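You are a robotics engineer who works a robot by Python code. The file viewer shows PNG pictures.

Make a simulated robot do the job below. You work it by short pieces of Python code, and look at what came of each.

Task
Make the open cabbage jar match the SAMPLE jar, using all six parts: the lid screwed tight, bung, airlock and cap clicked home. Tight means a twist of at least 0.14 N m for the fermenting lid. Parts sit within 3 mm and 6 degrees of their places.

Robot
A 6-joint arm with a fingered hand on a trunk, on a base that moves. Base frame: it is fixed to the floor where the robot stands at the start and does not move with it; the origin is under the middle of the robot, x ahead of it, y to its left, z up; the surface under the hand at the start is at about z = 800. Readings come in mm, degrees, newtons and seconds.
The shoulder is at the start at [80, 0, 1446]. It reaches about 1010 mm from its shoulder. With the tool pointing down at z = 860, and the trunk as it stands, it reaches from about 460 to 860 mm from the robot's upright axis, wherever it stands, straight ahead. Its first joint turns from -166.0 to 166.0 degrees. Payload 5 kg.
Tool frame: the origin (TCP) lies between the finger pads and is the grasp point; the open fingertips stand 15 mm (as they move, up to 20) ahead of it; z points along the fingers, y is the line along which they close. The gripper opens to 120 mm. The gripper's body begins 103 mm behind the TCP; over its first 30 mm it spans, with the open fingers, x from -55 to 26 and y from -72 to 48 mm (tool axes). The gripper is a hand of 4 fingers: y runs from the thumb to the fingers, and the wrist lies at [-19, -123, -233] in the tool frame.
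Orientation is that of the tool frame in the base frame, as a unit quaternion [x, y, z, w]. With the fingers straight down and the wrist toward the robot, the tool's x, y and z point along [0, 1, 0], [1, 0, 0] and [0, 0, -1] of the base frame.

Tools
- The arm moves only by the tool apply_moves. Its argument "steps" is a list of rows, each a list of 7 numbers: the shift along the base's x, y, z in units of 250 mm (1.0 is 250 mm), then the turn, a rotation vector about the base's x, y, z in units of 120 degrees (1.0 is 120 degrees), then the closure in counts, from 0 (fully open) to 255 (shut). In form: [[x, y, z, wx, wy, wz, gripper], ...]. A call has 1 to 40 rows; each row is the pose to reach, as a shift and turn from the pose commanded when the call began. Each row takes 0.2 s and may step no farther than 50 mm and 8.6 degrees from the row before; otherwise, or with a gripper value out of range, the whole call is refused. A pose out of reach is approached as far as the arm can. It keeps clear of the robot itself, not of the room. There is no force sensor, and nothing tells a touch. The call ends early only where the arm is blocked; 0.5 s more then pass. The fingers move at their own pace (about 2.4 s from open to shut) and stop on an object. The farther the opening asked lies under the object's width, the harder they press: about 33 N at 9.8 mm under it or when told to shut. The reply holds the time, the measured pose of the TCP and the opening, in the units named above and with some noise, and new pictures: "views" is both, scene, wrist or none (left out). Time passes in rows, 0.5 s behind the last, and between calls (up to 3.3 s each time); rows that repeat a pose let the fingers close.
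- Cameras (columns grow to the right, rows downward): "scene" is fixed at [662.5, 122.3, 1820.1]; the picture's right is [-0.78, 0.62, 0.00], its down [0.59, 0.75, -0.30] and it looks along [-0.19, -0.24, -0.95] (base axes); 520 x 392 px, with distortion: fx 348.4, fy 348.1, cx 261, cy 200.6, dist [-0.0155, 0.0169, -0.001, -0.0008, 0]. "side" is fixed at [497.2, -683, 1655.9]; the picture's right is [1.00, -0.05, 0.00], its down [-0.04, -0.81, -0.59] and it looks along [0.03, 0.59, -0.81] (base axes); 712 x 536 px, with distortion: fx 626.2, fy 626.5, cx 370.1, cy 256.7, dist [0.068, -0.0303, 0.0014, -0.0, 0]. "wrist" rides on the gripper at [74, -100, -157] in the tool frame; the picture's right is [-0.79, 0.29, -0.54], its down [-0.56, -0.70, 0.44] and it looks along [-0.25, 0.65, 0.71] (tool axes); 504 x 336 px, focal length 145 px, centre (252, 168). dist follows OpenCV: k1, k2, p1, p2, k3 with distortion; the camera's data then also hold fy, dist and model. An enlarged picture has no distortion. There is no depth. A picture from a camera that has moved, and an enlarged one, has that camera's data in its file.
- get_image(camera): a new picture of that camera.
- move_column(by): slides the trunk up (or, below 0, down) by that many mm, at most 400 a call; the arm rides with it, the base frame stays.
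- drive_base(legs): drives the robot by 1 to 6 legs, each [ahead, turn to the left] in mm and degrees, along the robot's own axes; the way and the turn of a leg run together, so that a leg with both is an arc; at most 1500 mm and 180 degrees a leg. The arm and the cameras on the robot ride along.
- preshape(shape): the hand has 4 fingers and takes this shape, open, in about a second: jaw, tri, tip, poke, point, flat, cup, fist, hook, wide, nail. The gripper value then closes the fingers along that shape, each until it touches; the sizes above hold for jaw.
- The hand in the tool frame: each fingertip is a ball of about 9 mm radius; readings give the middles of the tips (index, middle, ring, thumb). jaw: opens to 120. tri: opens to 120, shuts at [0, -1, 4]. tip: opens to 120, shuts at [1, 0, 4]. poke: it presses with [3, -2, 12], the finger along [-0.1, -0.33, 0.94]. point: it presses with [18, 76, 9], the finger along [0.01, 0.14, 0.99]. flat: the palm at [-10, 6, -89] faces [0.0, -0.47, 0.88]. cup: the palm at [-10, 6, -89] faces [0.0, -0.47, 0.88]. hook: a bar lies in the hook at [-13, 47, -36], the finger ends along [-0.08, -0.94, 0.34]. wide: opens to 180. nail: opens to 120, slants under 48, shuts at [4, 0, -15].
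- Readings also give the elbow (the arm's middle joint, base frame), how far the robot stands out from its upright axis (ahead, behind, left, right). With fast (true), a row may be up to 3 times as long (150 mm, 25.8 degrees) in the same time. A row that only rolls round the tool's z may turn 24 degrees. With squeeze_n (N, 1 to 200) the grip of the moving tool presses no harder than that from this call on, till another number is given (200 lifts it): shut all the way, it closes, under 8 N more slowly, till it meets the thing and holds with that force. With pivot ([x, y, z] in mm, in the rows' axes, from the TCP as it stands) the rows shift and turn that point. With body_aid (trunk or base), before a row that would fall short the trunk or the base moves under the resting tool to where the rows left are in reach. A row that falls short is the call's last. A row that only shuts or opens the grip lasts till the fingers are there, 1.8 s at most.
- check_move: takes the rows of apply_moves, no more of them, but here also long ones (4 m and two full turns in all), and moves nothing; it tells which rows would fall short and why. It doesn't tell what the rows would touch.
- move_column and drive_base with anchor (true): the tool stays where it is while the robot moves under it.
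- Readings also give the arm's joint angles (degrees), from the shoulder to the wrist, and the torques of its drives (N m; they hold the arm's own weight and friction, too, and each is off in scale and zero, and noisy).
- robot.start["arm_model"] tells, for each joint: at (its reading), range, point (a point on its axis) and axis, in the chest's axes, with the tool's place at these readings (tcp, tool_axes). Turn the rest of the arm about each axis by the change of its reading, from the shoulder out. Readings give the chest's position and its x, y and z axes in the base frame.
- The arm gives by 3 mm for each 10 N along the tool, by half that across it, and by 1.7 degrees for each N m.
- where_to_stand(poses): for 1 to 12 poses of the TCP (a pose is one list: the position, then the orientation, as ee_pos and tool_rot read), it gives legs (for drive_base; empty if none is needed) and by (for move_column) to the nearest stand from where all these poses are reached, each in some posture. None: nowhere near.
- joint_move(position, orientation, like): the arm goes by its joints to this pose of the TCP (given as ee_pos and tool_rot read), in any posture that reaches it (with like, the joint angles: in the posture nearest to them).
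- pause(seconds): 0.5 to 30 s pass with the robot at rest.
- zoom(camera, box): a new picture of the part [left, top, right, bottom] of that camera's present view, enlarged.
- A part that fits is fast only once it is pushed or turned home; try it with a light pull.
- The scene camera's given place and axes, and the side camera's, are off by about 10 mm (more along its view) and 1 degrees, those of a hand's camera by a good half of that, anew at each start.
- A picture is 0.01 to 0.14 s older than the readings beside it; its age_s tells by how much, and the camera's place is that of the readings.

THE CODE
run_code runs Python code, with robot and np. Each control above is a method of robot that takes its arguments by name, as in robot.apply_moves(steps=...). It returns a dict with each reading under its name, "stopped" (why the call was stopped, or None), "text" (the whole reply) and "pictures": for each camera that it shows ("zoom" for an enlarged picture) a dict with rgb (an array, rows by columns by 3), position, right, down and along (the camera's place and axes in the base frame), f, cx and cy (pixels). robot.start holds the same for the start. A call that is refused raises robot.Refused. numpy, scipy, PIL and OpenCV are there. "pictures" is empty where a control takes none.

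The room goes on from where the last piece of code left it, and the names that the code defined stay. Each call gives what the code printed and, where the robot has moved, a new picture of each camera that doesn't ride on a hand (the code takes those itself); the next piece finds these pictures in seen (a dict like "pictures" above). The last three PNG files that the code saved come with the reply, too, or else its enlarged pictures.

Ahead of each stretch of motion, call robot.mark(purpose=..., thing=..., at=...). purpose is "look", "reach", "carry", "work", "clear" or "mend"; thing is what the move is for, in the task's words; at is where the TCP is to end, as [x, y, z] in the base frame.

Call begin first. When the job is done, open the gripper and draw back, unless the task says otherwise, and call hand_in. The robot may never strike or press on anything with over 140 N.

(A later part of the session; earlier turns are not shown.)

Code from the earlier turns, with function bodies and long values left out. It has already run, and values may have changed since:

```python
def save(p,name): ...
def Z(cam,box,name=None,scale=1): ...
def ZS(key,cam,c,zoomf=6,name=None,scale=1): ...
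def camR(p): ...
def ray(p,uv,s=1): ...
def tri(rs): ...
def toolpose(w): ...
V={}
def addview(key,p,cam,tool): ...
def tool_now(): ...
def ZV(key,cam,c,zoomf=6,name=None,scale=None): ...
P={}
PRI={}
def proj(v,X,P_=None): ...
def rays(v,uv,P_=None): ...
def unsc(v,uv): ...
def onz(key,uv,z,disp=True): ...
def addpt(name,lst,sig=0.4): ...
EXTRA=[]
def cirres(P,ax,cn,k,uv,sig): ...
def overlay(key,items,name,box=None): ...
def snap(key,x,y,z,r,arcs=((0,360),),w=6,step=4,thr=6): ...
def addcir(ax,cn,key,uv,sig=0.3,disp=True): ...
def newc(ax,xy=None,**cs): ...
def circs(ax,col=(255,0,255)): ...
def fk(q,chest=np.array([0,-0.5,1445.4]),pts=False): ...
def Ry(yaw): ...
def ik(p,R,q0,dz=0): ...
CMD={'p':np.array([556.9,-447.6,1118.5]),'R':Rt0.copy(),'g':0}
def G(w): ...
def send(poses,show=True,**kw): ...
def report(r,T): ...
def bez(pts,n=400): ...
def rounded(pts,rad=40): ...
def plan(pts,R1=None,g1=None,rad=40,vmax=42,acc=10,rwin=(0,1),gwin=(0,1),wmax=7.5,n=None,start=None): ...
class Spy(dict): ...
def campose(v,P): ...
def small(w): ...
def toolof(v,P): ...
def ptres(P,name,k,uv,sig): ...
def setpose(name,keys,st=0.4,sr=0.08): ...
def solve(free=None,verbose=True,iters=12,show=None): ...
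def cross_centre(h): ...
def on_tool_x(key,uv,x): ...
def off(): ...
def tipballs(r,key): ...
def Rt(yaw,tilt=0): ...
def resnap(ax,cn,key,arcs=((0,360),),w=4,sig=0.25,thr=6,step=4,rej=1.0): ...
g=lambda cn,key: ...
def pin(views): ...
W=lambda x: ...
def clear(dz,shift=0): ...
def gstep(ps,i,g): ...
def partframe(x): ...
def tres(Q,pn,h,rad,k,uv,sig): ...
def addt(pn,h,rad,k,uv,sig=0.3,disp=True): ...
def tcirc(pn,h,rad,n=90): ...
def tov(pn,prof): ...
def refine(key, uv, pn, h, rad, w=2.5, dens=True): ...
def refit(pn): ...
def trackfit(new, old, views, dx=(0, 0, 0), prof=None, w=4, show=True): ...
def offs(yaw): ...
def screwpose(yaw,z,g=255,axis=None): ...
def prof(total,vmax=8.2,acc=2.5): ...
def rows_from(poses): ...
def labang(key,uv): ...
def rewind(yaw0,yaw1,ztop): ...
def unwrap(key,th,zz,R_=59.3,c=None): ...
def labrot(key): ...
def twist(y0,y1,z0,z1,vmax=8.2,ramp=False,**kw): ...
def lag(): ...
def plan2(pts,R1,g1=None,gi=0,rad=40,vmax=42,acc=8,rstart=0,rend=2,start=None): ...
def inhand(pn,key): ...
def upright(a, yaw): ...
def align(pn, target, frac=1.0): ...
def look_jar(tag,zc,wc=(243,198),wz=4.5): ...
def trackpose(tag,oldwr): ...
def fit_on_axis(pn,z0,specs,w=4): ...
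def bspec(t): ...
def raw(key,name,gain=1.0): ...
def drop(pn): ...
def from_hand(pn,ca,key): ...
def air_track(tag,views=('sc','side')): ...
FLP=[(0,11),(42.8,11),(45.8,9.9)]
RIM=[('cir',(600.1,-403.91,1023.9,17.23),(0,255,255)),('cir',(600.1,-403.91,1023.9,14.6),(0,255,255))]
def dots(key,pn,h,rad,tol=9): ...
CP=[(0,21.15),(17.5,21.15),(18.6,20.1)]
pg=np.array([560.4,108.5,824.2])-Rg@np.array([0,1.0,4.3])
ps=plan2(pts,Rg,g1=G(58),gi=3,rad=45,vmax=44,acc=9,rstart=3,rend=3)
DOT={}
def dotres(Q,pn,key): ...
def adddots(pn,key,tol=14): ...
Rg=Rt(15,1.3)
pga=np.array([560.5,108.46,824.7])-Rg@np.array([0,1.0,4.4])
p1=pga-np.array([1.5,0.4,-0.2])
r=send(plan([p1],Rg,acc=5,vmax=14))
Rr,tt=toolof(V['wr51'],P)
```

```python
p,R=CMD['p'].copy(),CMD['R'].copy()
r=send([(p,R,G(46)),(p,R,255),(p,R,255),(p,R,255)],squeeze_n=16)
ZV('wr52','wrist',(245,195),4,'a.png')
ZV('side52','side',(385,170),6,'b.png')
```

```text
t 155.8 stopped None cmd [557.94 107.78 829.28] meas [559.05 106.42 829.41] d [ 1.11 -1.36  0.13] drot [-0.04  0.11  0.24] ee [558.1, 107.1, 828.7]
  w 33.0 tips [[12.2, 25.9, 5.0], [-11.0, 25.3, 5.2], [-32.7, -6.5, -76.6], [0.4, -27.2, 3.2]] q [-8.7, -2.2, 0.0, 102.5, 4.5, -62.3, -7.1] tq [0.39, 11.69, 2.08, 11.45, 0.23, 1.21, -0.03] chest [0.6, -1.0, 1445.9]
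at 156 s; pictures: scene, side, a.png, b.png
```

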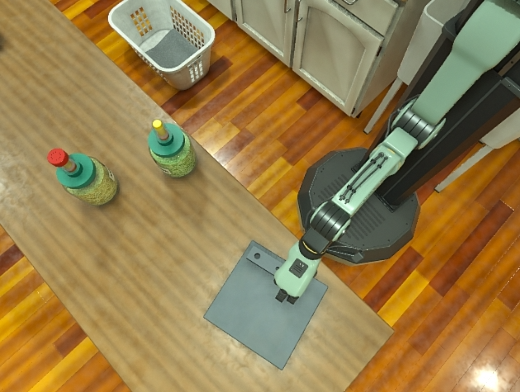

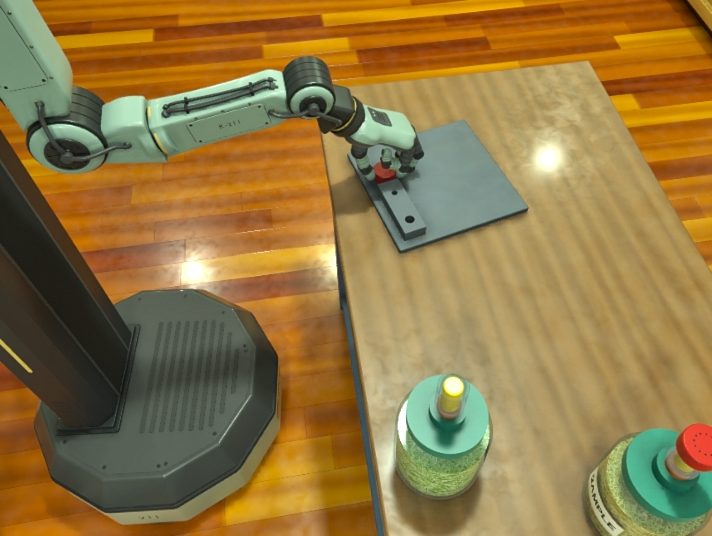

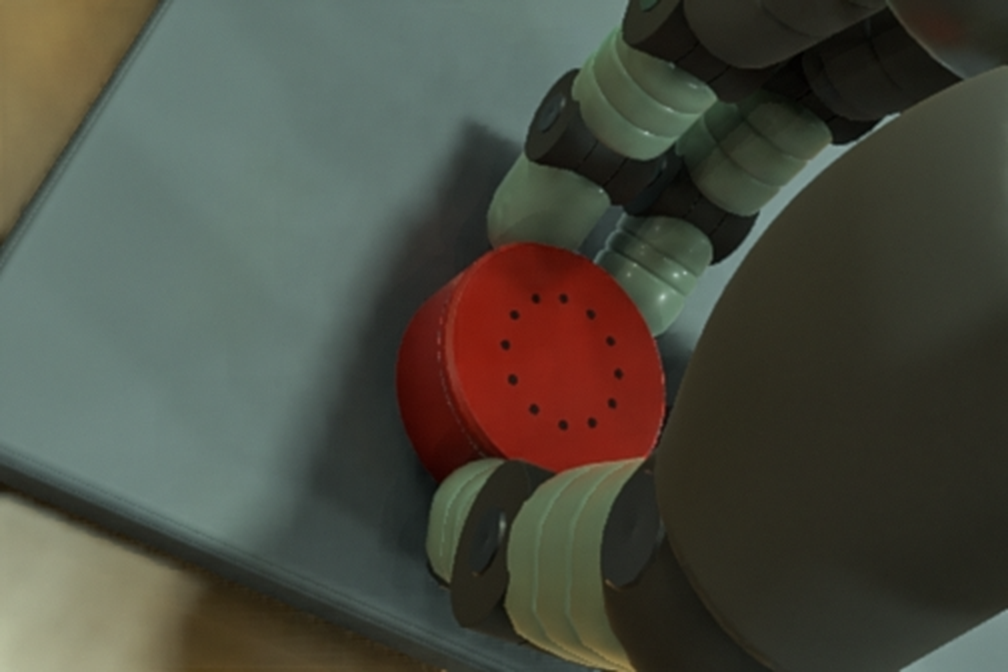

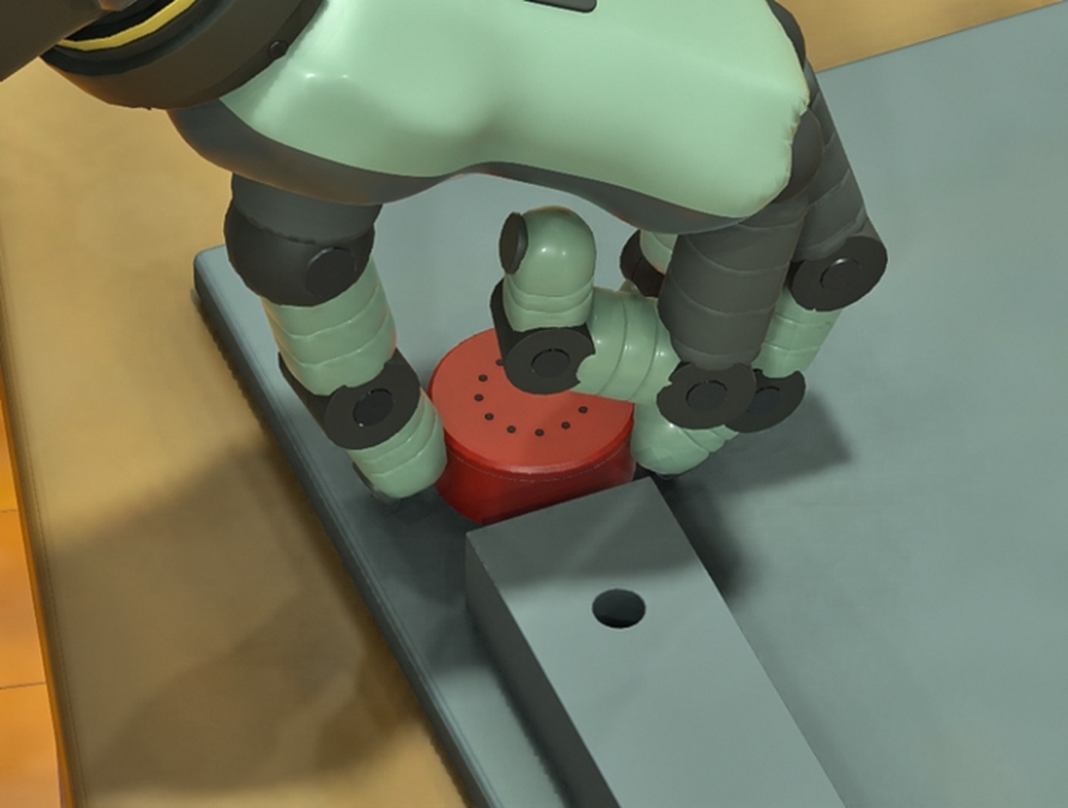

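```python
robot.mark(purpose='carry',thing='cap',at=[600,-404,1052])
r=send(plan([CMD['p']+[0,0,40]],acc=6,vmax=20))
ZV('wr53','wrist',(245,195),4,'a.png'); setpose('pose53',['wr53'],st=1.0,sr=0.12)
ZV('side53','side',(385,158),6,'b.png')
P['Cap53']=np.array([559.6,108.4,850.5,0,0.]); PRI['Cap53']=(P['Cap53'].copy(),np.array([3,3,3,5,5.])); P['Cap53.a']=np.array([33.15]); PRI['Cap53.a']=(np.array([33.15]),np.array([5.]))
adddots('Cap53','wr53'); adddots('Cap53','side53'); solve(free={'Cap53','Cap53.a','pose53'})
def addcap(pn,key,w=2.5):
    for h,rad in ((0,21.15),):
        v=V[key]; Rc,o=campose(v,P); X=tcirc(pn,h,rad,37)[:36]; Rp,c=partframe(P[pn])
        n=X-c; n/=np.linalg.norm(n,axis=1,keepdims=True); d=o-X; d/=np.linalg.norm(d,axis=1,keepdims=True)
        C=proj(v,X[(n*d).sum(1)>0.03]); im=np.asarray(v['rgb']).astype(float); ctr=proj(v,c+Rp[:,2]*12)[0]; keep=[]
        for q in C:
            u=(ctr-q)/np.linalg.norm(ctr-q); a=(q+4*u).round().astype(int); b=(q-6*u).round().astype(int)
            if min(*a,*b)<0 or max(a[0],b[0])>=im.shape[1] or max(a[1],b[1])>=im.shape[0]: continue
            ca,cb=im[a[1],a[0]],im[b[1],b[0]]
            if ca[0]>2*ca[1]+8 and not cb[0]>2*cb[1]+8: keep.append(q)
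        uv=refine(key,np.array(keep),pn,h,rad,w=w) if keep else []
        if len(uv)>=3: addt(pn,h,rad,key,uv,0.3,disp=False)
        print(key,'edge',len(uv))
for w in (5,2.5):
    addcap('Cap53','wr53',w); addcap('Cap53','side53',w); solve(free={'Cap53','Cap53.a','pose53'})
overlay('wr53',tov('Cap53',CP),'a.png'); overlay('side53',tov('Cap53',CP),'b.png')
CH=inhand('Cap53','wr53'); print(CH,np.degrees(CH[1]))
```

```text
t 157.3 stopped None cmd [557.94 107.78 869.28] meas [558.03 107.94 868.55] d [ 0.1   0.16 -0.73] drot [-0.05  0.09  0.17] ee [557.8, 106.8, 870.6]
  w 33.3 tips [[12.2, 25.9, 5.0], [-11.3, 24.9, 4.3], [-33.0, -4.5, -78.2], [0.4, -27.2, 3.2]] q [-8.7, -1.6, 0.0, 108.6, 4.2, -69.0, -6.5] tq [0.98, 12.74, 1.39, 11.52, 0.34, 1.15, -0.03] chest [0.6, -1.0, 1445.9]
wr53 12
side53 7
cost 0.9 its 3 worst [(0.8, ('pri', 'pose53')), (0.7, ('pri', 'Cap53')), (0.7, ('ex', 177)), (0.5, ('ex', 178)), (0.0, ('pri', 'Cap53.a'))]
pose53 [ 0.53  0.48  0.33 -0.    0.   -0.01] +- [0.31 0.7  0.72 0.12 0.12 0.11]
Cap53 [558.61 108.13 851.78  -2.14  -0.11] +- [0.11 0.69 0.67 0.34 0.27]
Cap53.a [33.11] +- [0.18]
wr53 edge 27
side53 edge 48
cost 2.2 its 2 worst [(1.3, ('ex', 179)), (0.9, ('ex', 180)), (0.8, ('pri', 'pose53')), (0.7, ('ex', 177)), (0.7, ('pri', 'Cap53')), (0.6, ('ex', 178))]
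pose53 [ 0.57  0.49  0.27 -0.01 -0.   -0.01] +- [0.26 0.68 0.69 0.12 0.12 0.11]
Cap53 [558.62 108.2  851.77  -2.01  -0.15] +- [0.1  0.67 0.66 0.31 0.25]
Cap53.a [33.14] +- [0.18]
wr53 edge 27
side53 edge 48
cost 2.2 its 1 worst [(1.3, ('ex', 179)), (0.9, ('ex', 180)), (0.8, ('pri', 'pose53')), (0.7, ('ex', 177)), (0.7, ('pri', 'Cap53')), (0.6, ('ex', 178))]
pose53 [ 0.57  0.48  0.27 -0.01 -0.   -0.01] +- [0.26 0.68 0.69 0.12 0.12 0.11]
Cap53 [558.62 108.2  851.77  -2.01  -0.15] +- [0.1  0.67 0.66 0.31 0.25]
Cap53.a [33.14] +- [0.18]
(array([-0.21, -0.4 , 17.05]), array([ 0.03,  0.03, -1.  ])) [  1.95   1.58 -57.24]
at 157 s; pictures: scene, side, a.png, b.png
```

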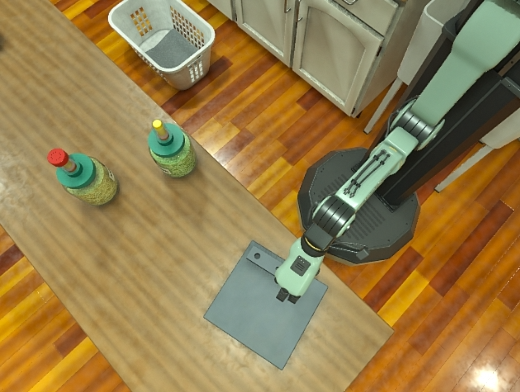

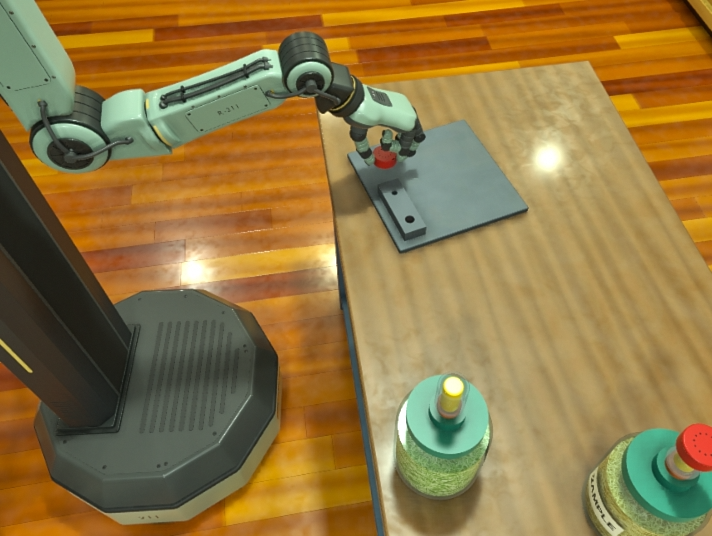

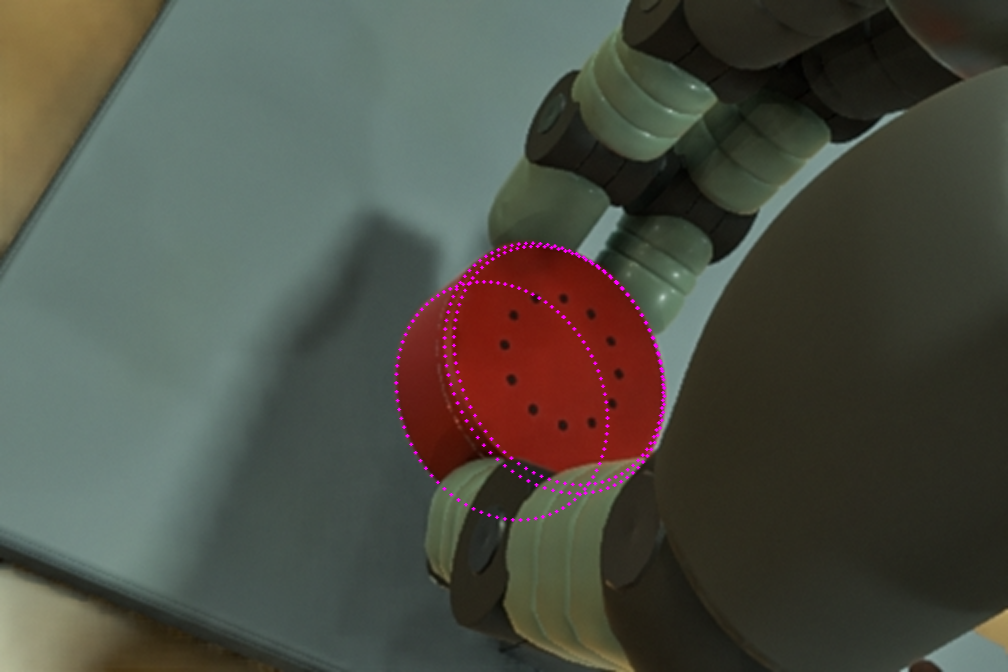

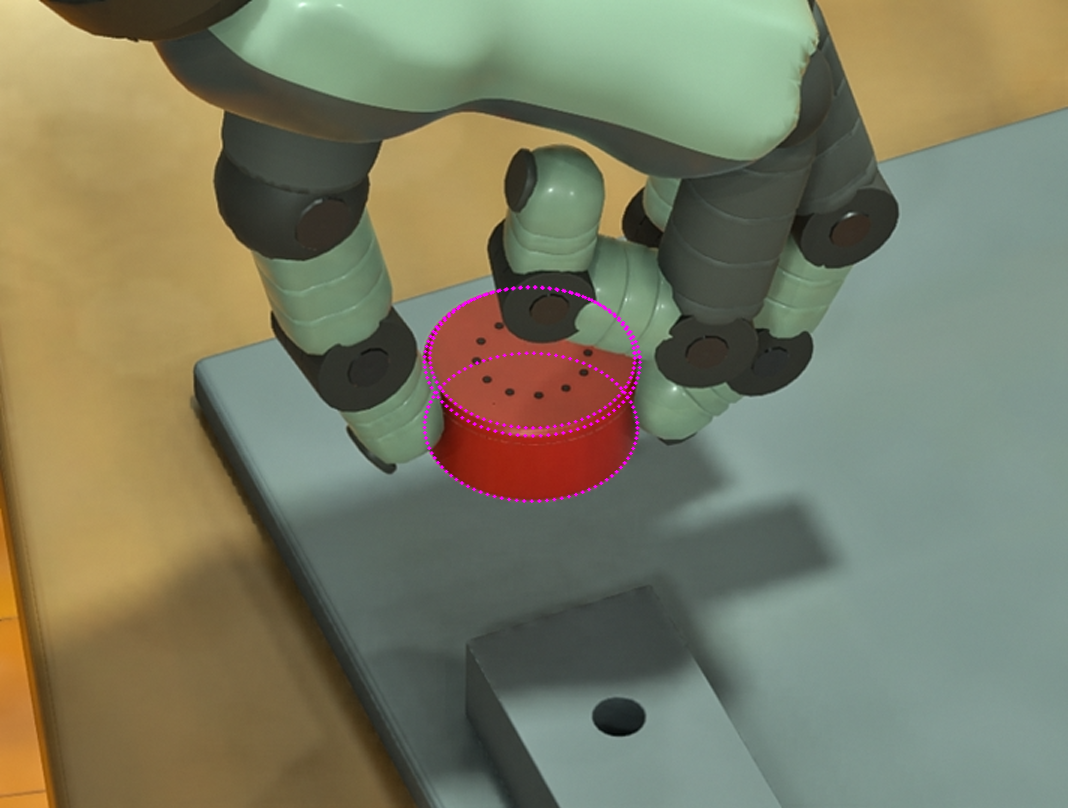

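```python
R1=upright(CH[1],-20)
off2=np.array([0.4,-0.5,-0.2])
p1=np.array([600.1,-403.9,1035])-R1@CH[0]-off2
pts=[CMD['p']+[0,0,70],[p1[0]-6,p1[1]+90,p1[2]+28],p1+[0,0,20],p1]
ps=plan2(pts,R1,rad=45,vmax=42,acc=8,rstart=1,rend=3)
for q in ps: print(q[0])
ck=robot.check_move(steps=rows_from(ps))['text']; print(ck)
assert 'every row is in reach' in ck and min(q[0][2] for q in ps if np.linalg.norm(q[0][:2]-[600,-404])<110)>1050
robot.mark(purpose='carry',thing='cap',at=[float(x) for x in p1])
r=send(ps)
def measure_cap(tag,prev,ch,zc=1030):
    look_jar(tag,zc,wc=(228,203),wz=4); trackpose(tag,'wr38')
    pn='Cap'+tag; P[pn]=np.zeros(5); from_hand(pn,ch,'wr'+tag); PRI[pn]=(P[pn].copy(),np.array([3,3,3,5,5.])); print('predicted',P[pn])
    D=dots('wr'+tag,pn,18.56,11,14); P[pn+'.a']=np.array([0.]); DOT[(pn,'tmp')]=D; V['tmp']=V['wr'+tag]
    best=min(range(0,30,2),key=lambda a:(P.__setitem__(pn+'.a',np.array([float(a)])),np.sum(dotres(P,pn,'tmp')**2))[1]); P[pn+'.a']=np.array([float(best)]); PRI[pn+'.a']=(P[pn+'.a'].copy(),np.array([10.]))
    for k in ('wr','sc','side'): adddots(pn,k+tag)
    solve(free={pn,pn+'.a'},verbose=False)
    for w in (4,2.5):
        for k in ('wr','sc','side'): addcap(pn,k+tag,w)
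        solve(free={pn,pn+'.a','pose'+tag},verbose=w==2.5)
    c=inhand(pn,'wr'+tag); print('in hand',c[0],np.degrees(c[1][:2]),'tool',toolof(V['wr'+tag],P)[1],'minus cmd',toolof(V['wr'+tag],P)[1]-CMD['p']); return c
CH2=measure_cap('54','53',CH)
for k,n in (('wr54','a.png'),('side54','b.png'),('sc54','c.png')): overlay(k,tov('Cap54',CP)+RIM[:1],n)
```

```text
[557.94 107.78 873.13]
[557.94 107.78 884.71]
[557.98 107.23 903.98]
[558.71  98.67 929.33]
[560.94  72.18 950.85]
[564.19  33.73 964.04]
[567.48  -5.26 977.08]
[570.77 -44.26 990.12]
[ 574.06  -83.25 1003.17]
[ 577.35 -122.24 1016.21]
[ 580.64 -161.24 1029.25]
[ 583.93 -200.23 1042.29]
[ 587.22 -239.22 1055.33]
[ 590.51 -278.25 1068.25]
[ 593.64 -318.09 1076.11]
[ 596.1  -352.68 1076.71]
[ 597.88 -379.34 1073.04]
[ 599.05 -396.88 1065.44]
[ 599.48 -403.28 1056.07]
[ 599.51 -403.73 1052.25]
every row is in reach
fingertips at the last pose, as now bent (base frame): [[628.0, -401.0, 1049.0], [619.0, -423.0, 1049.0], [581.0, -435.0, 1129.0], [574.0, -395.0, 1049.0]]
t 161.6 stopped None cmd [ 599.51 -403.73 1052.25] meas [ 600.92 -403.2  1051.31] d [ 1.41  0.53 -0.94] drot [0.19 0.11 0.22] ee [600.9, -403.3, 1051.6]
  w 33.3 tips [[12.2, 25.9, 5.0], [-11.3, 24.9, 4.3], [-33.0, -4.5, -78.2], [0.4, -27.2, 3.2]] q [44.8, 31.7, 0.0, 92.9, 16.8, -89.3, -19.0] tq [0.25, 24.53, 2.08, 10.33, 0.53, 1.32, 0.03] chest [0.6, -1.1, 1445.9]
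cost 85.4 its 3 worst [(12.0, ('ex', 182)), (5.0, ('ex', 181)), (1.3, ('pri', 'pose54'))]
cost 12.2 its 3 worst [(4.1, ('ex', 182)), (2.7, ('ex', 181)), (0.8, ('pri', 'pose54'))]
cost 1.0 its 2 worst [(1.0, ('ex', 181)), (0.7, ('pri', 'pose54')), (0.6, ('ex', 182))]
pose54 [ 0.1  -0.56  0.33 -0.02 -0.02  0.  ] +- [0.3  0.27 0.68 0.12 0.12 0.12]
predicted [ 601.18 -403.39 1034.6     0.17    0.1 ]
wr54 12
sc54 12
side54 0
cost 24.9 its 4 worst [(5.6, ('ex', 183)), (4.3, ('ex', 184)), (0.2, ('pri', 'Cap54')), (0.0, ('pri', 'Cap54.a'))]
wr54 edge 27
sc54 edge 45
side54 edge 18
cost 3.0 its 2 worst [(1.3, ('pri', 'pose54')), (1.3, ('ex', 181)), (0.9, ('ex', 183)), (0.9, ('ex', 185)), (0.8, ('ex', 186)), (0.6, ('ex', 184))]
wr54 edge 27
sc54 edge 45
side54 edge 18
cost 3.0 its 1 worst [(1.3, ('pri', 'pose54')), (1.3, ('ex', 181)), (0.9, ('ex', 183)), (0.9, ('ex', 185)), (0.8, ('ex', 186)), (0.6, ('ex', 184))]
pose54 [-0.03 -0.38  0.17 -0.11 -0.1  -0.02] +- [0.14 0.18 0.29 0.08 0.07 0.11]
Cap54 [ 601.09 -403.15 1034.71   -0.15    0.03] +- [0.09 0.11 0.13 0.23 0.28]
Cap54.a [28.07] +- [0.14]
in hand [-0.11 -0.4  16.78] [2.16 1.52] tool [ 600.88 -403.58 1051.48] minus cmd [ 1.37  0.14 -0.77]
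at 162 s; pictures: scene, side, a.png, b.png, c.png
```

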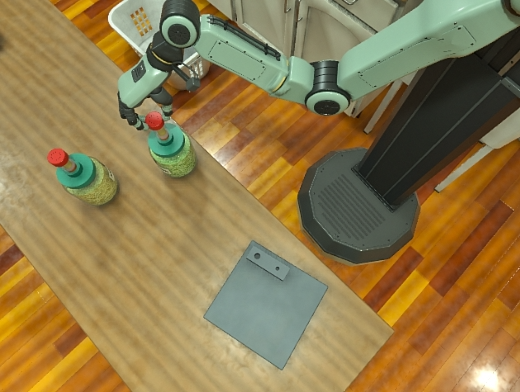

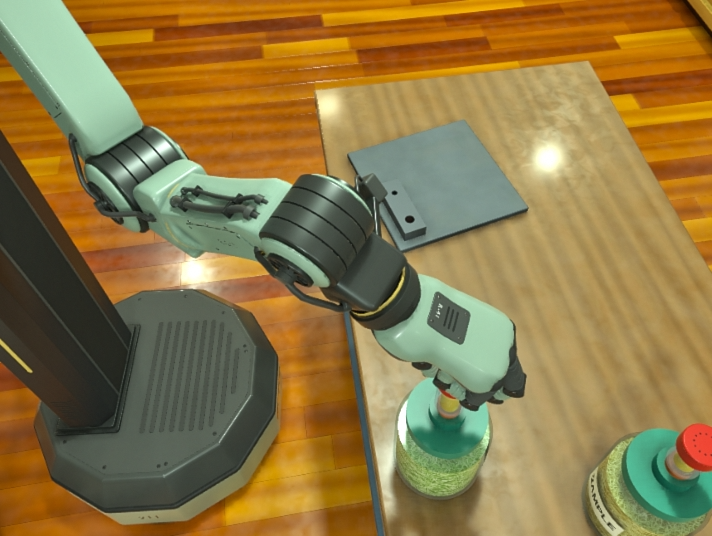

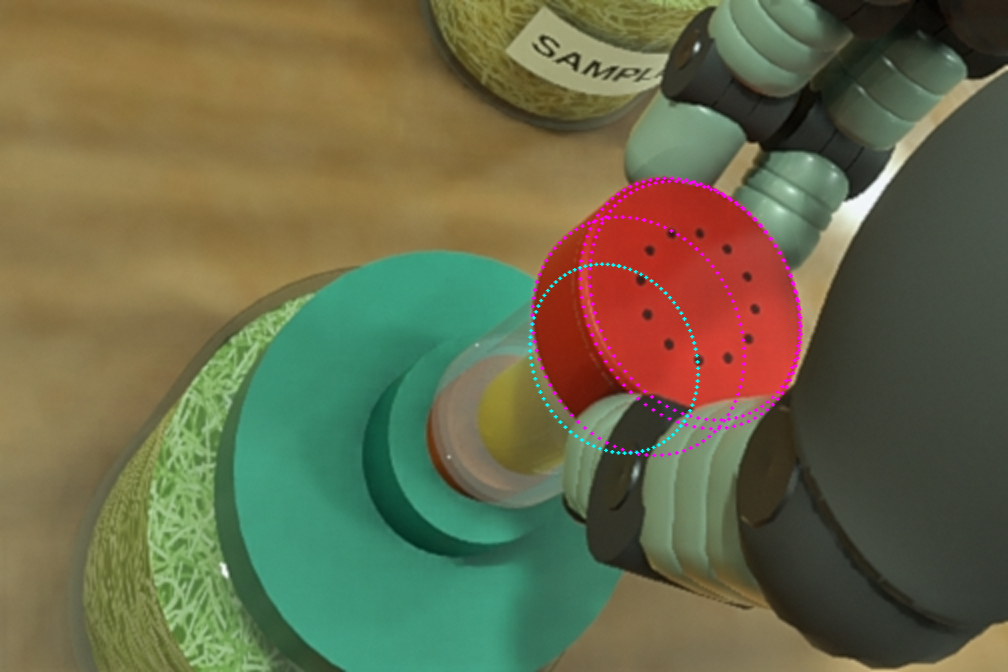

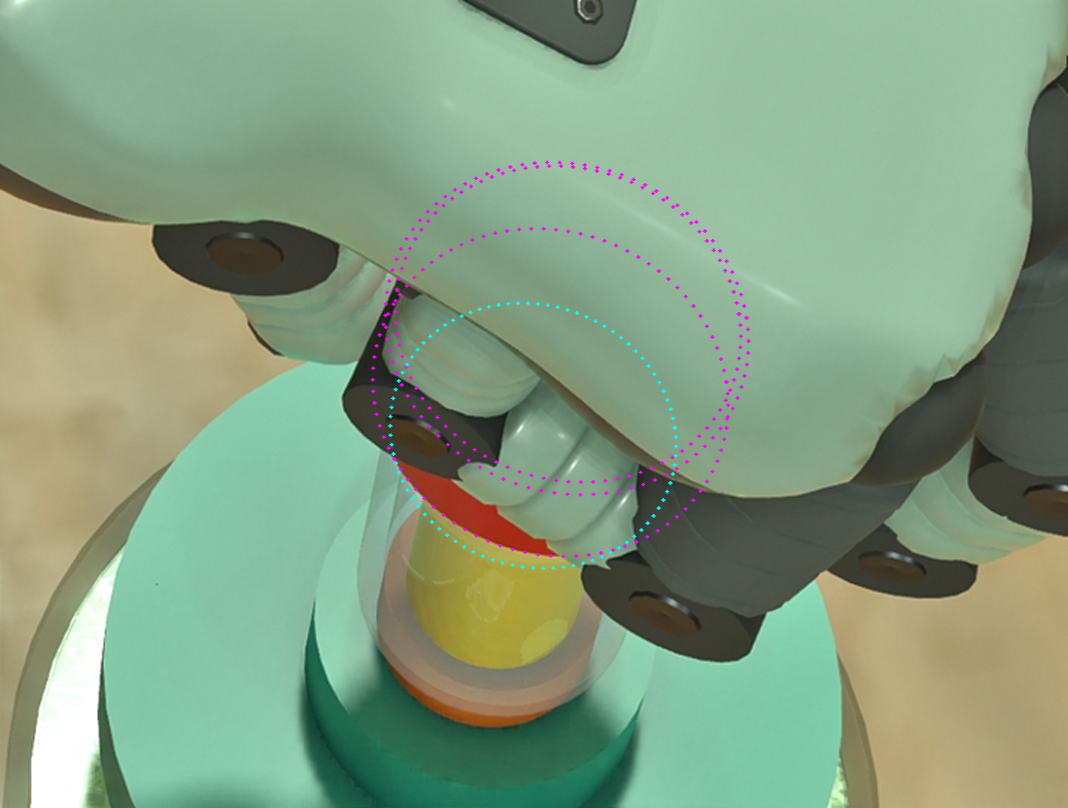

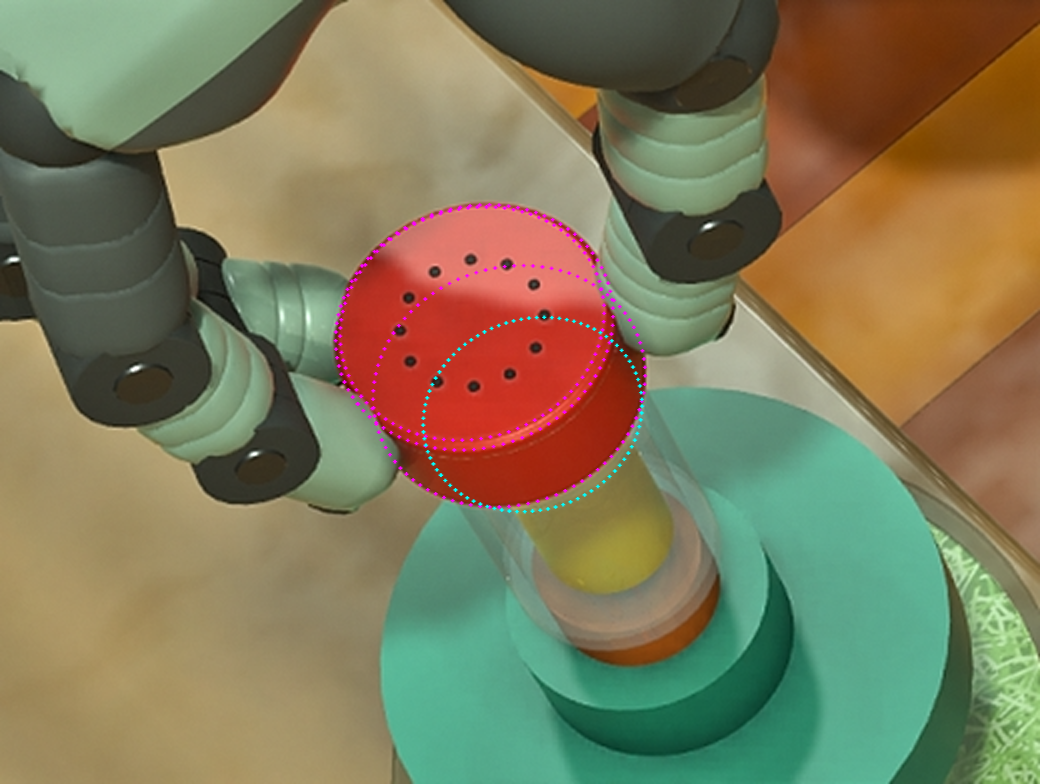

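```python
p1=CMD['p']+np.array([600.1,-403.91,1025.8])-P['Cap54'][:3]; p1[:2]+=[0.2,0.1]
r=send(plan([p1],acc=3,vmax=6,n=3))
CH2=measure_cap('55','54',CH2,1025)
for k,n in (('wr55','a.png'),('sc55','c.png')): overlay(k,tov('Cap55',CP)+RIM[:1],n)
```

```text
t 162.5 stopped None cmd [ 598.72 -404.39 1043.34] meas [ 600.08 -404.83 1042.21] d [ 1.36 -0.44 -1.13] drot [ 0.13 -0.04  0.24] ee [599.3, -405.7, 1044.5]
  w 33.3 tips [[12.2, 25.9, 5.0], [-11.3, 24.9, 4.3], [-33.0, -4.5, -78.2], [0.4, -27.2, 3.2]] q [45.0, 31.1, 0.0, 92.5, 16.9, -88.4, -19.5] tq [0.29, 24.13, 1.69, 10.75, 0.64, 1.19, -0.02] chest [0.7, -1.2, 1445.9]
cost 69.4 its 5 worst [(10.9, ('ex', 189)), (4.4, ('ex', 188)), (0.8, ('pri', 'pose55'))]
cost 4.0 its 3 worst [(2.5, ('ex', 188)), (1.1, ('pri', 'pose55')), (0.9, ('ex', 189))]
cost 1.8 its 2 worst [(1.4, ('ex', 188)), (1.0, ('pri', 'pose55')), (0.8, ('ex', 189))]
pose55 [-0.66 -0.53  0.6  -0.02 -0.01  0.  ] +- [0.3  0.26 0.68 0.12 0.12 0.12]
predicted [ 599.65 -404.91 1026.04   -0.1    -0.04]
wr55 12
sc55 12
side55 0
cost 5.5 its 3 worst [(2.5, ('ex', 190)), (2.1, ('ex', 191)), (0.2, ('pri', 'Cap55')), (0.0, ('pri', 'Cap55.a'))]
wr55 edge 27
sc55 edge 45
side55 edge 18
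cost 3.9 its 2 worst [(1.6, ('pri', 'pose55')), (1.4, ('ex', 188)), (0.9, ('ex', 190)), (0.8, ('ex', 192)), (0.7, ('ex', 193)), (0.7, ('ex', 191))]
wr55 edge 27
sc55 edge 45
side55 edge 18
cost 3.9 its 1 worst [(1.6, ('pri', 'pose55')), (1.4, ('ex', 188)), (0.9, ('ex', 190)), (0.8, ('ex', 192)), (0.7, ('ex', 191)), (0.7, ('ex', 193))]
pose55 [-0.77 -0.25  1.22 -0.08  0.03 -0.03] +- [0.13 0.18 0.29 0.08 0.07 0.11]
Cap55 [ 599.49 -404.61 1026.72   -0.16    0.02] +- [0.09 0.11 0.13 0.23 0.28]
Cap55.a [28.04] +- [0.14]
in hand [-0.09 -0.44 16.71] [2.16 1.54] tool [ 599.31 -405.07 1043.43] minus cmd [ 0.59 -0.69  0.09]
at 163 s; pictures: scene, side, a.png, c.png
```

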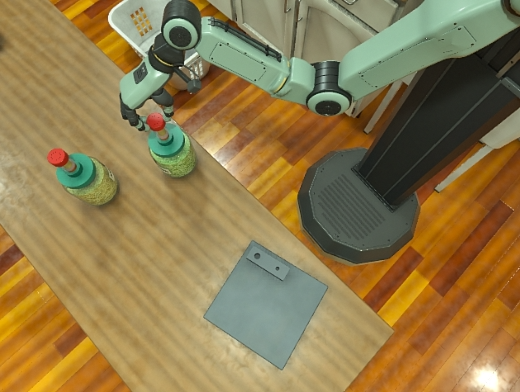

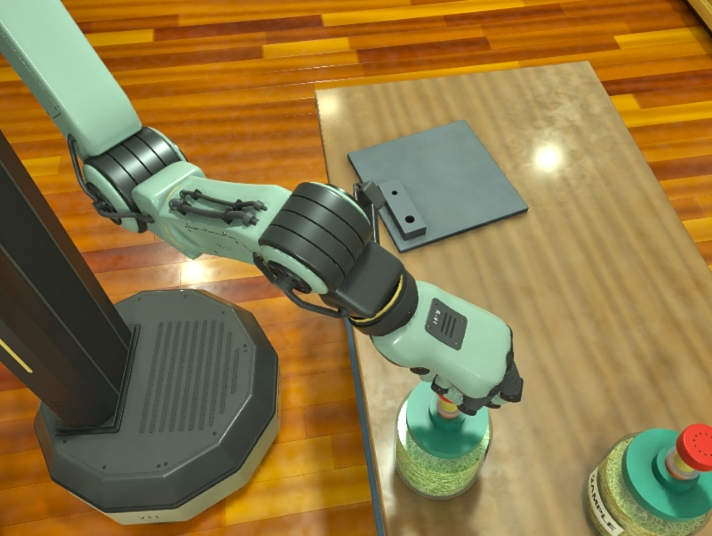

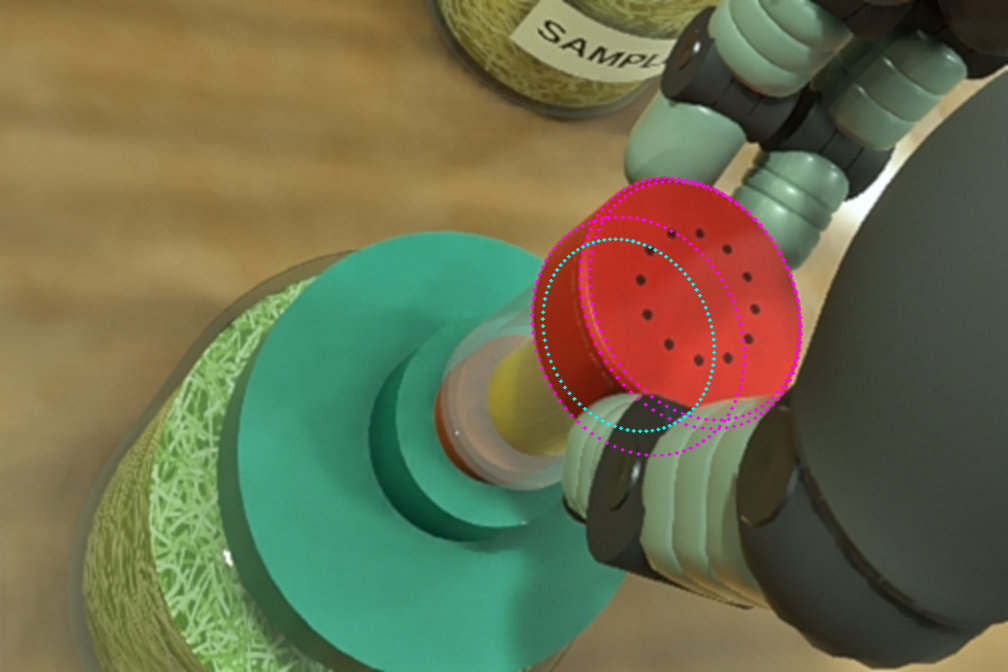

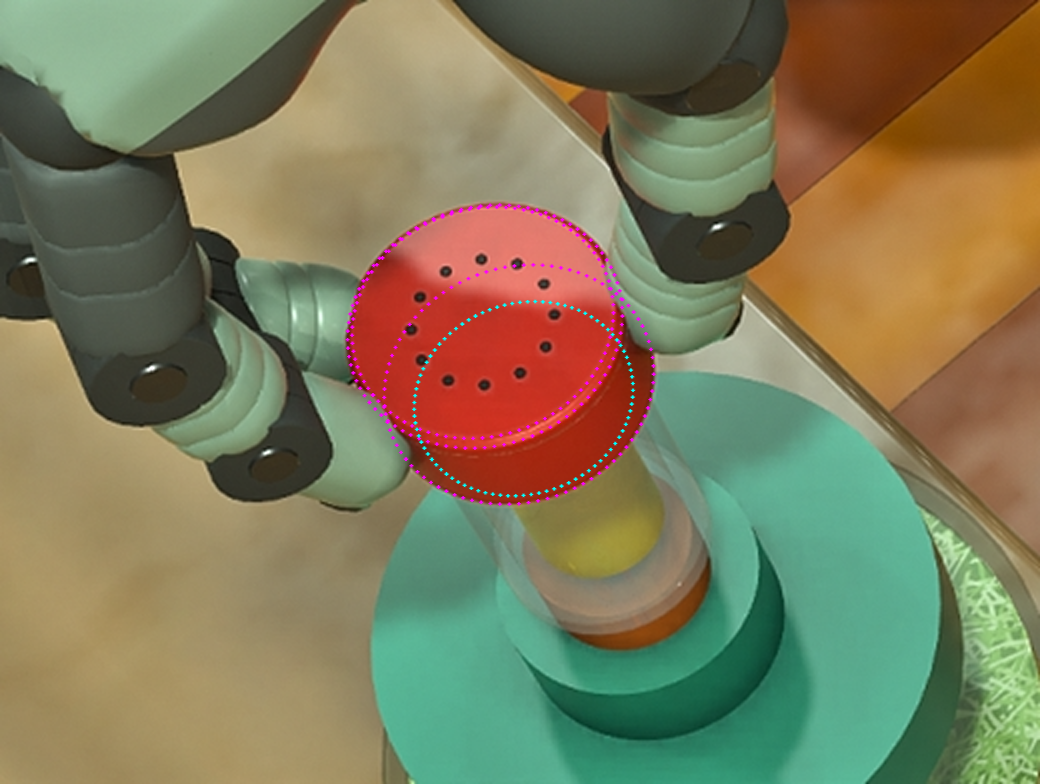

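```python
p0=CMD['p'].copy(); R=CMD['R'].copy()
robot.mark(purpose='carry',thing='cap',at=[float(x) for x in p0+[0.4,0.45,-10]])
r=send([(p0+[0.4,0.45,-1.5],R,255),(p0+[0.4,0.45,-4],R,255),(p0+[0.4,0.45,-7],R,255),(p0+[0.4,0.45,-10],R,255)])
CH3=measure_cap('56','55',CH2,1020)
for k,n in (('wr56','a.png'),('sc56','c.png')): overlay(k,tov('Cap56',CP)+RIM[:1],n)
```

```text
t 163.5 stopped None cmd [ 599.12 -403.94 1033.34] meas [ 598.85 -405.02 1034.68] d [-0.26 -1.08  1.34] drot [ 0.03 -0.11  0.24] ee [599.9, -404.8, 1035.5]
  w 33.2 tips [[11.4, 25.5, 5.9], [-11.3, 24.9, 4.3], [-33.0, -4.5, -78.2], [0.4, -27.2, 3.2]] q [44.9, 30.5, 0.0, 91.8, 16.9, -87.0, -19.9] tq [0.94, 22.03, 1.6, 9.71, 0.46, 1.0, -0.03] chest [0.7, -1.1, 1445.9]
cost 8.5 its 3 worst [(3.9, ('ex', 195)), (1.2, ('ex', 196)), (0.7, ('pri', 'pose56'))]
cost 5.4 its 2 worst [(3.0, ('ex', 195)), (1.1, ('ex', 196)), (0.7, ('pri', 'pose56'))]
cost 1.6 its 2 worst [(1.4, ('ex', 195)), (0.8, ('ex', 196)), (0.7, ('pri', 'pose56'))]
pose56 [ 0.63  0.2  -0.22  0.01 -0.02 -0.  ] +- [0.29 0.25 0.66 0.12 0.12 0.12]
predicted [ 599.7  -404.37 1017.75   -0.18   -0.08]
wr56 12
sc56 12
side56 0
cost 11.7 its 3 worst [(3.7, ('ex', 197)), (3.1, ('ex', 198)), (0.1, ('pri', 'Cap56')), (0.0, ('pri', 'Cap56.a'))]
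wr56 edge 27
sc56 edge 45
side56 edge 18
cost 3.6 its 2 worst [(1.6, ('ex', 195)), (1.1, ('pri', 'pose56')), (1.0, ('ex', 201)), (0.8, ('ex', 197)), (0.8, ('ex', 200)), (0.7, ('ex', 198))]
wr56 edge 30
sc56 edge 45
side56 edge 14
cost 3.2 its 2 worst [(1.6, ('ex', 195)), (1.1, ('pri', 'pose56')), (0.8, ('ex', 197)), (0.8, ('ex', 198)), (0.7, ('ex', 200)), (0.6, ('ex', 199))]
pose56 [ 0.78  0.32 -0.36 -0.07  0.03 -0.01] +- [0.13 0.18 0.28 0.09 0.07 0.11]
Cap56 [ 599.89 -404.29 1017.67   -0.04   -0.09] +- [0.09 0.1  0.13 0.23 0.28]
Cap56.a [28.07] +- [0.14]
in hand [-0.1  -0.39 16.65] [1.94 1.57] tool [ 599.64 -404.7  1034.32] minus cmd [ 0.52 -0.76  0.98]
at 164 s; pictures: scene, side, a.png, c.png
```

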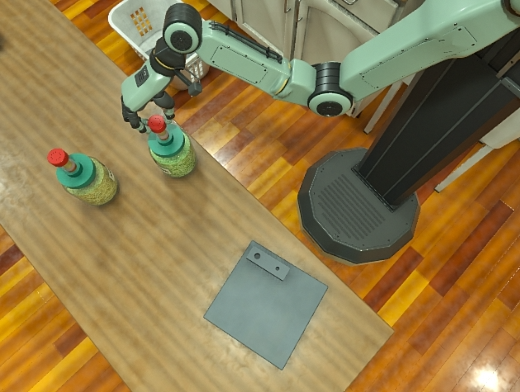

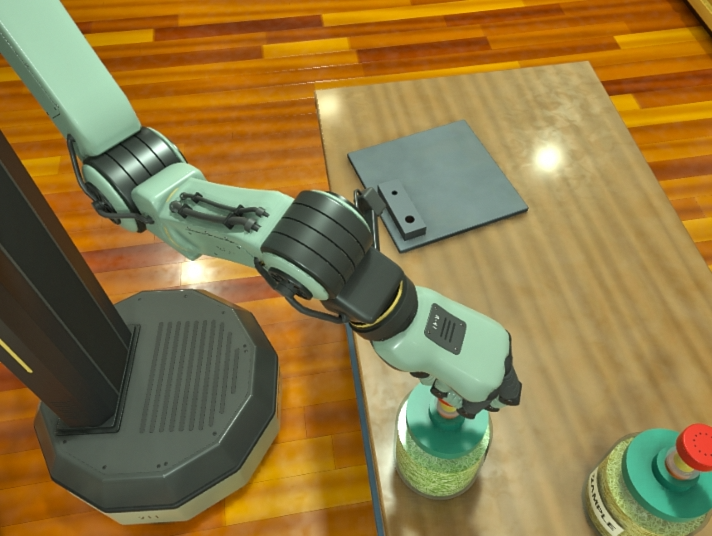

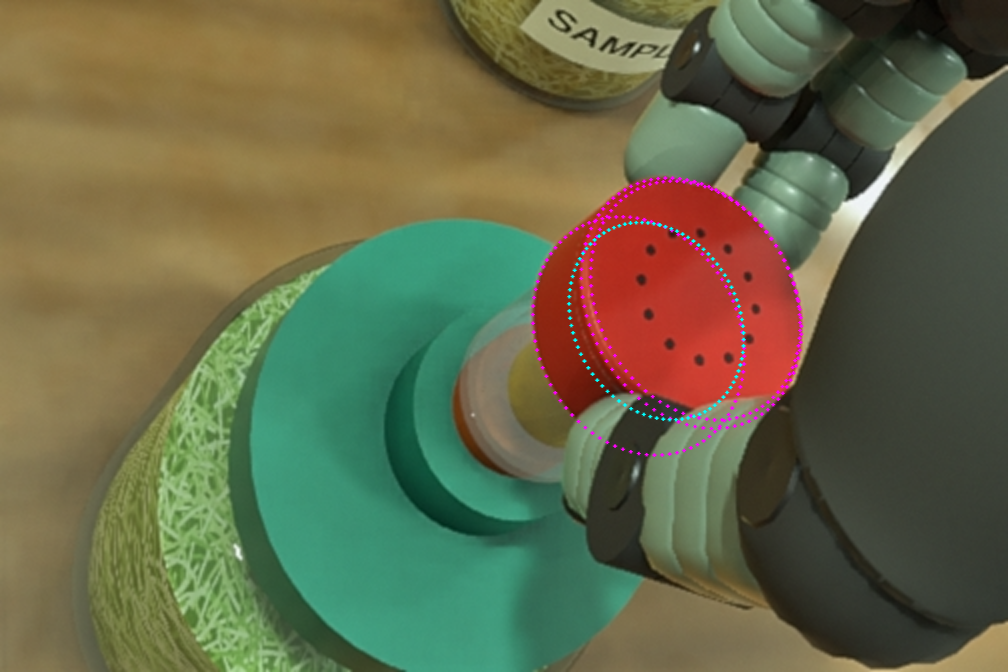

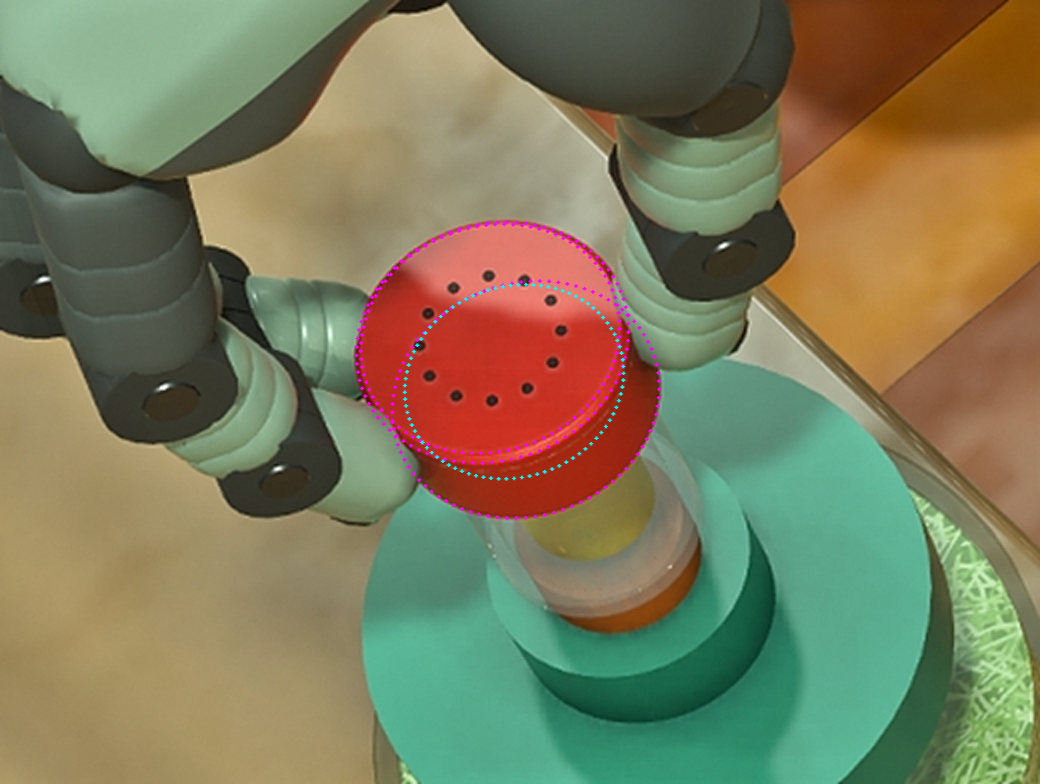

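```python
pN=CMD['p'].copy(); R=CMD['R'].copy()
robot.mark(purpose='work',thing='cap',at=[float(x) for x in pN+[0,0,-1]])
r=send([(pN+[0.1,0.2,-2.5],R,255),(pN+[0.1,0.2,-5],R,255),(pN+[0.1,0.2,-7.5],R,255)])
CH4=measure_cap('57','56',CH3,1020)
for k,n in (('wr57','a.png'),('sc57','c.png')): overlay(k,tov('Cap57',CP)+RIM[:1],n)
```

```text
t 164.5 stopped None cmd [ 599.22 -403.74 1025.84] meas [ 600.57 -404.65 1031.7 ] d [ 1.35 -0.91  5.86] drot [-0.11 -0.4   0.19] ee [598.3, -404.7, 1032.9]
  w 34.0 tips [[11.4, 25.5, 5.9], [-11.3, 24.9, 4.3], [-33.0, -4.5, -78.2], [0.4, -27.2, 3.2]] q [44.9, 30.3, 0.0, 91.5, 16.9, -86.3, -20.0] tq [0.7, 17.39, 0.85, 6.08, -0.02, 0.03, -0.15] chest [-0.5, 0.7, 1445.2]
cost 10.7 its 3 worst [(4.4, ('ex', 202)), (1.1, ('ex', 203)), (0.7, ('pri', 'pose57'))]
cost 1.4 its 2 worst [(1.4, ('ex', 202)), (0.7, ('ex', 203)), (0.6, ('pri', 'pose57'))]
cost 1.4 its 1 worst [(1.4, ('ex', 202)), (0.7, ('ex', 203)), (0.6, ('pri', 'pose57'))]
pose57 [-0.65 -0.03 -0.04 -0.   -0.    0.  ] +- [0.29 0.25 0.66 0.12 0.12 0.12]
predicted [ 600.26 -404.29 1015.01   -0.1    -0.4 ]
wr57 12
sc57 12
side57 0
cost 1.3 its 3 worst [(1.2, ('ex', 204)), (1.0, ('ex', 205)), (0.4, ('pri', 'Cap57')), (0.0, ('pri', 'Cap57.a'))]
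wr57 edge 27
sc57 edge 45
side57 edge 12
cost 3.4 its 2 worst [(1.6, ('ex', 202)), (1.0, ('pri', 'pose57')), (1.0, ('ex', 206)), (0.8, ('ex', 204)), (0.7, ('ex', 205)), (0.7, ('ex', 207))]
wr57 edge 30
sc57 edge 45
side57 edge 12
cost 3.3 its 2 worst [(1.6, ('ex', 202)), (1.0, ('pri', 'pose57')), (0.8, ('ex', 206)), (0.8, ('ex', 204)), (0.8, ('ex', 205)), (0.7, ('ex', 207))]
pose57 [-0.64  0.18  0.21 -0.08  0.04 -0.02] +- [0.13 0.18 0.28 0.09 0.08 0.11]
Cap57 [ 600.07 -403.95 1016.41   -0.02   -0.17] +- [0.09 0.1  0.13 0.23 0.28]
Cap57.a [27.91] +- [0.14]
in hand [ 0.01 -0.57 15.5 ] [1.86 1.82] tool [ 599.93 -404.46 1031.91] minus cmd [ 0.71 -0.73  6.07]
at 164 s; pictures: scene, side, a.png, c.png
```

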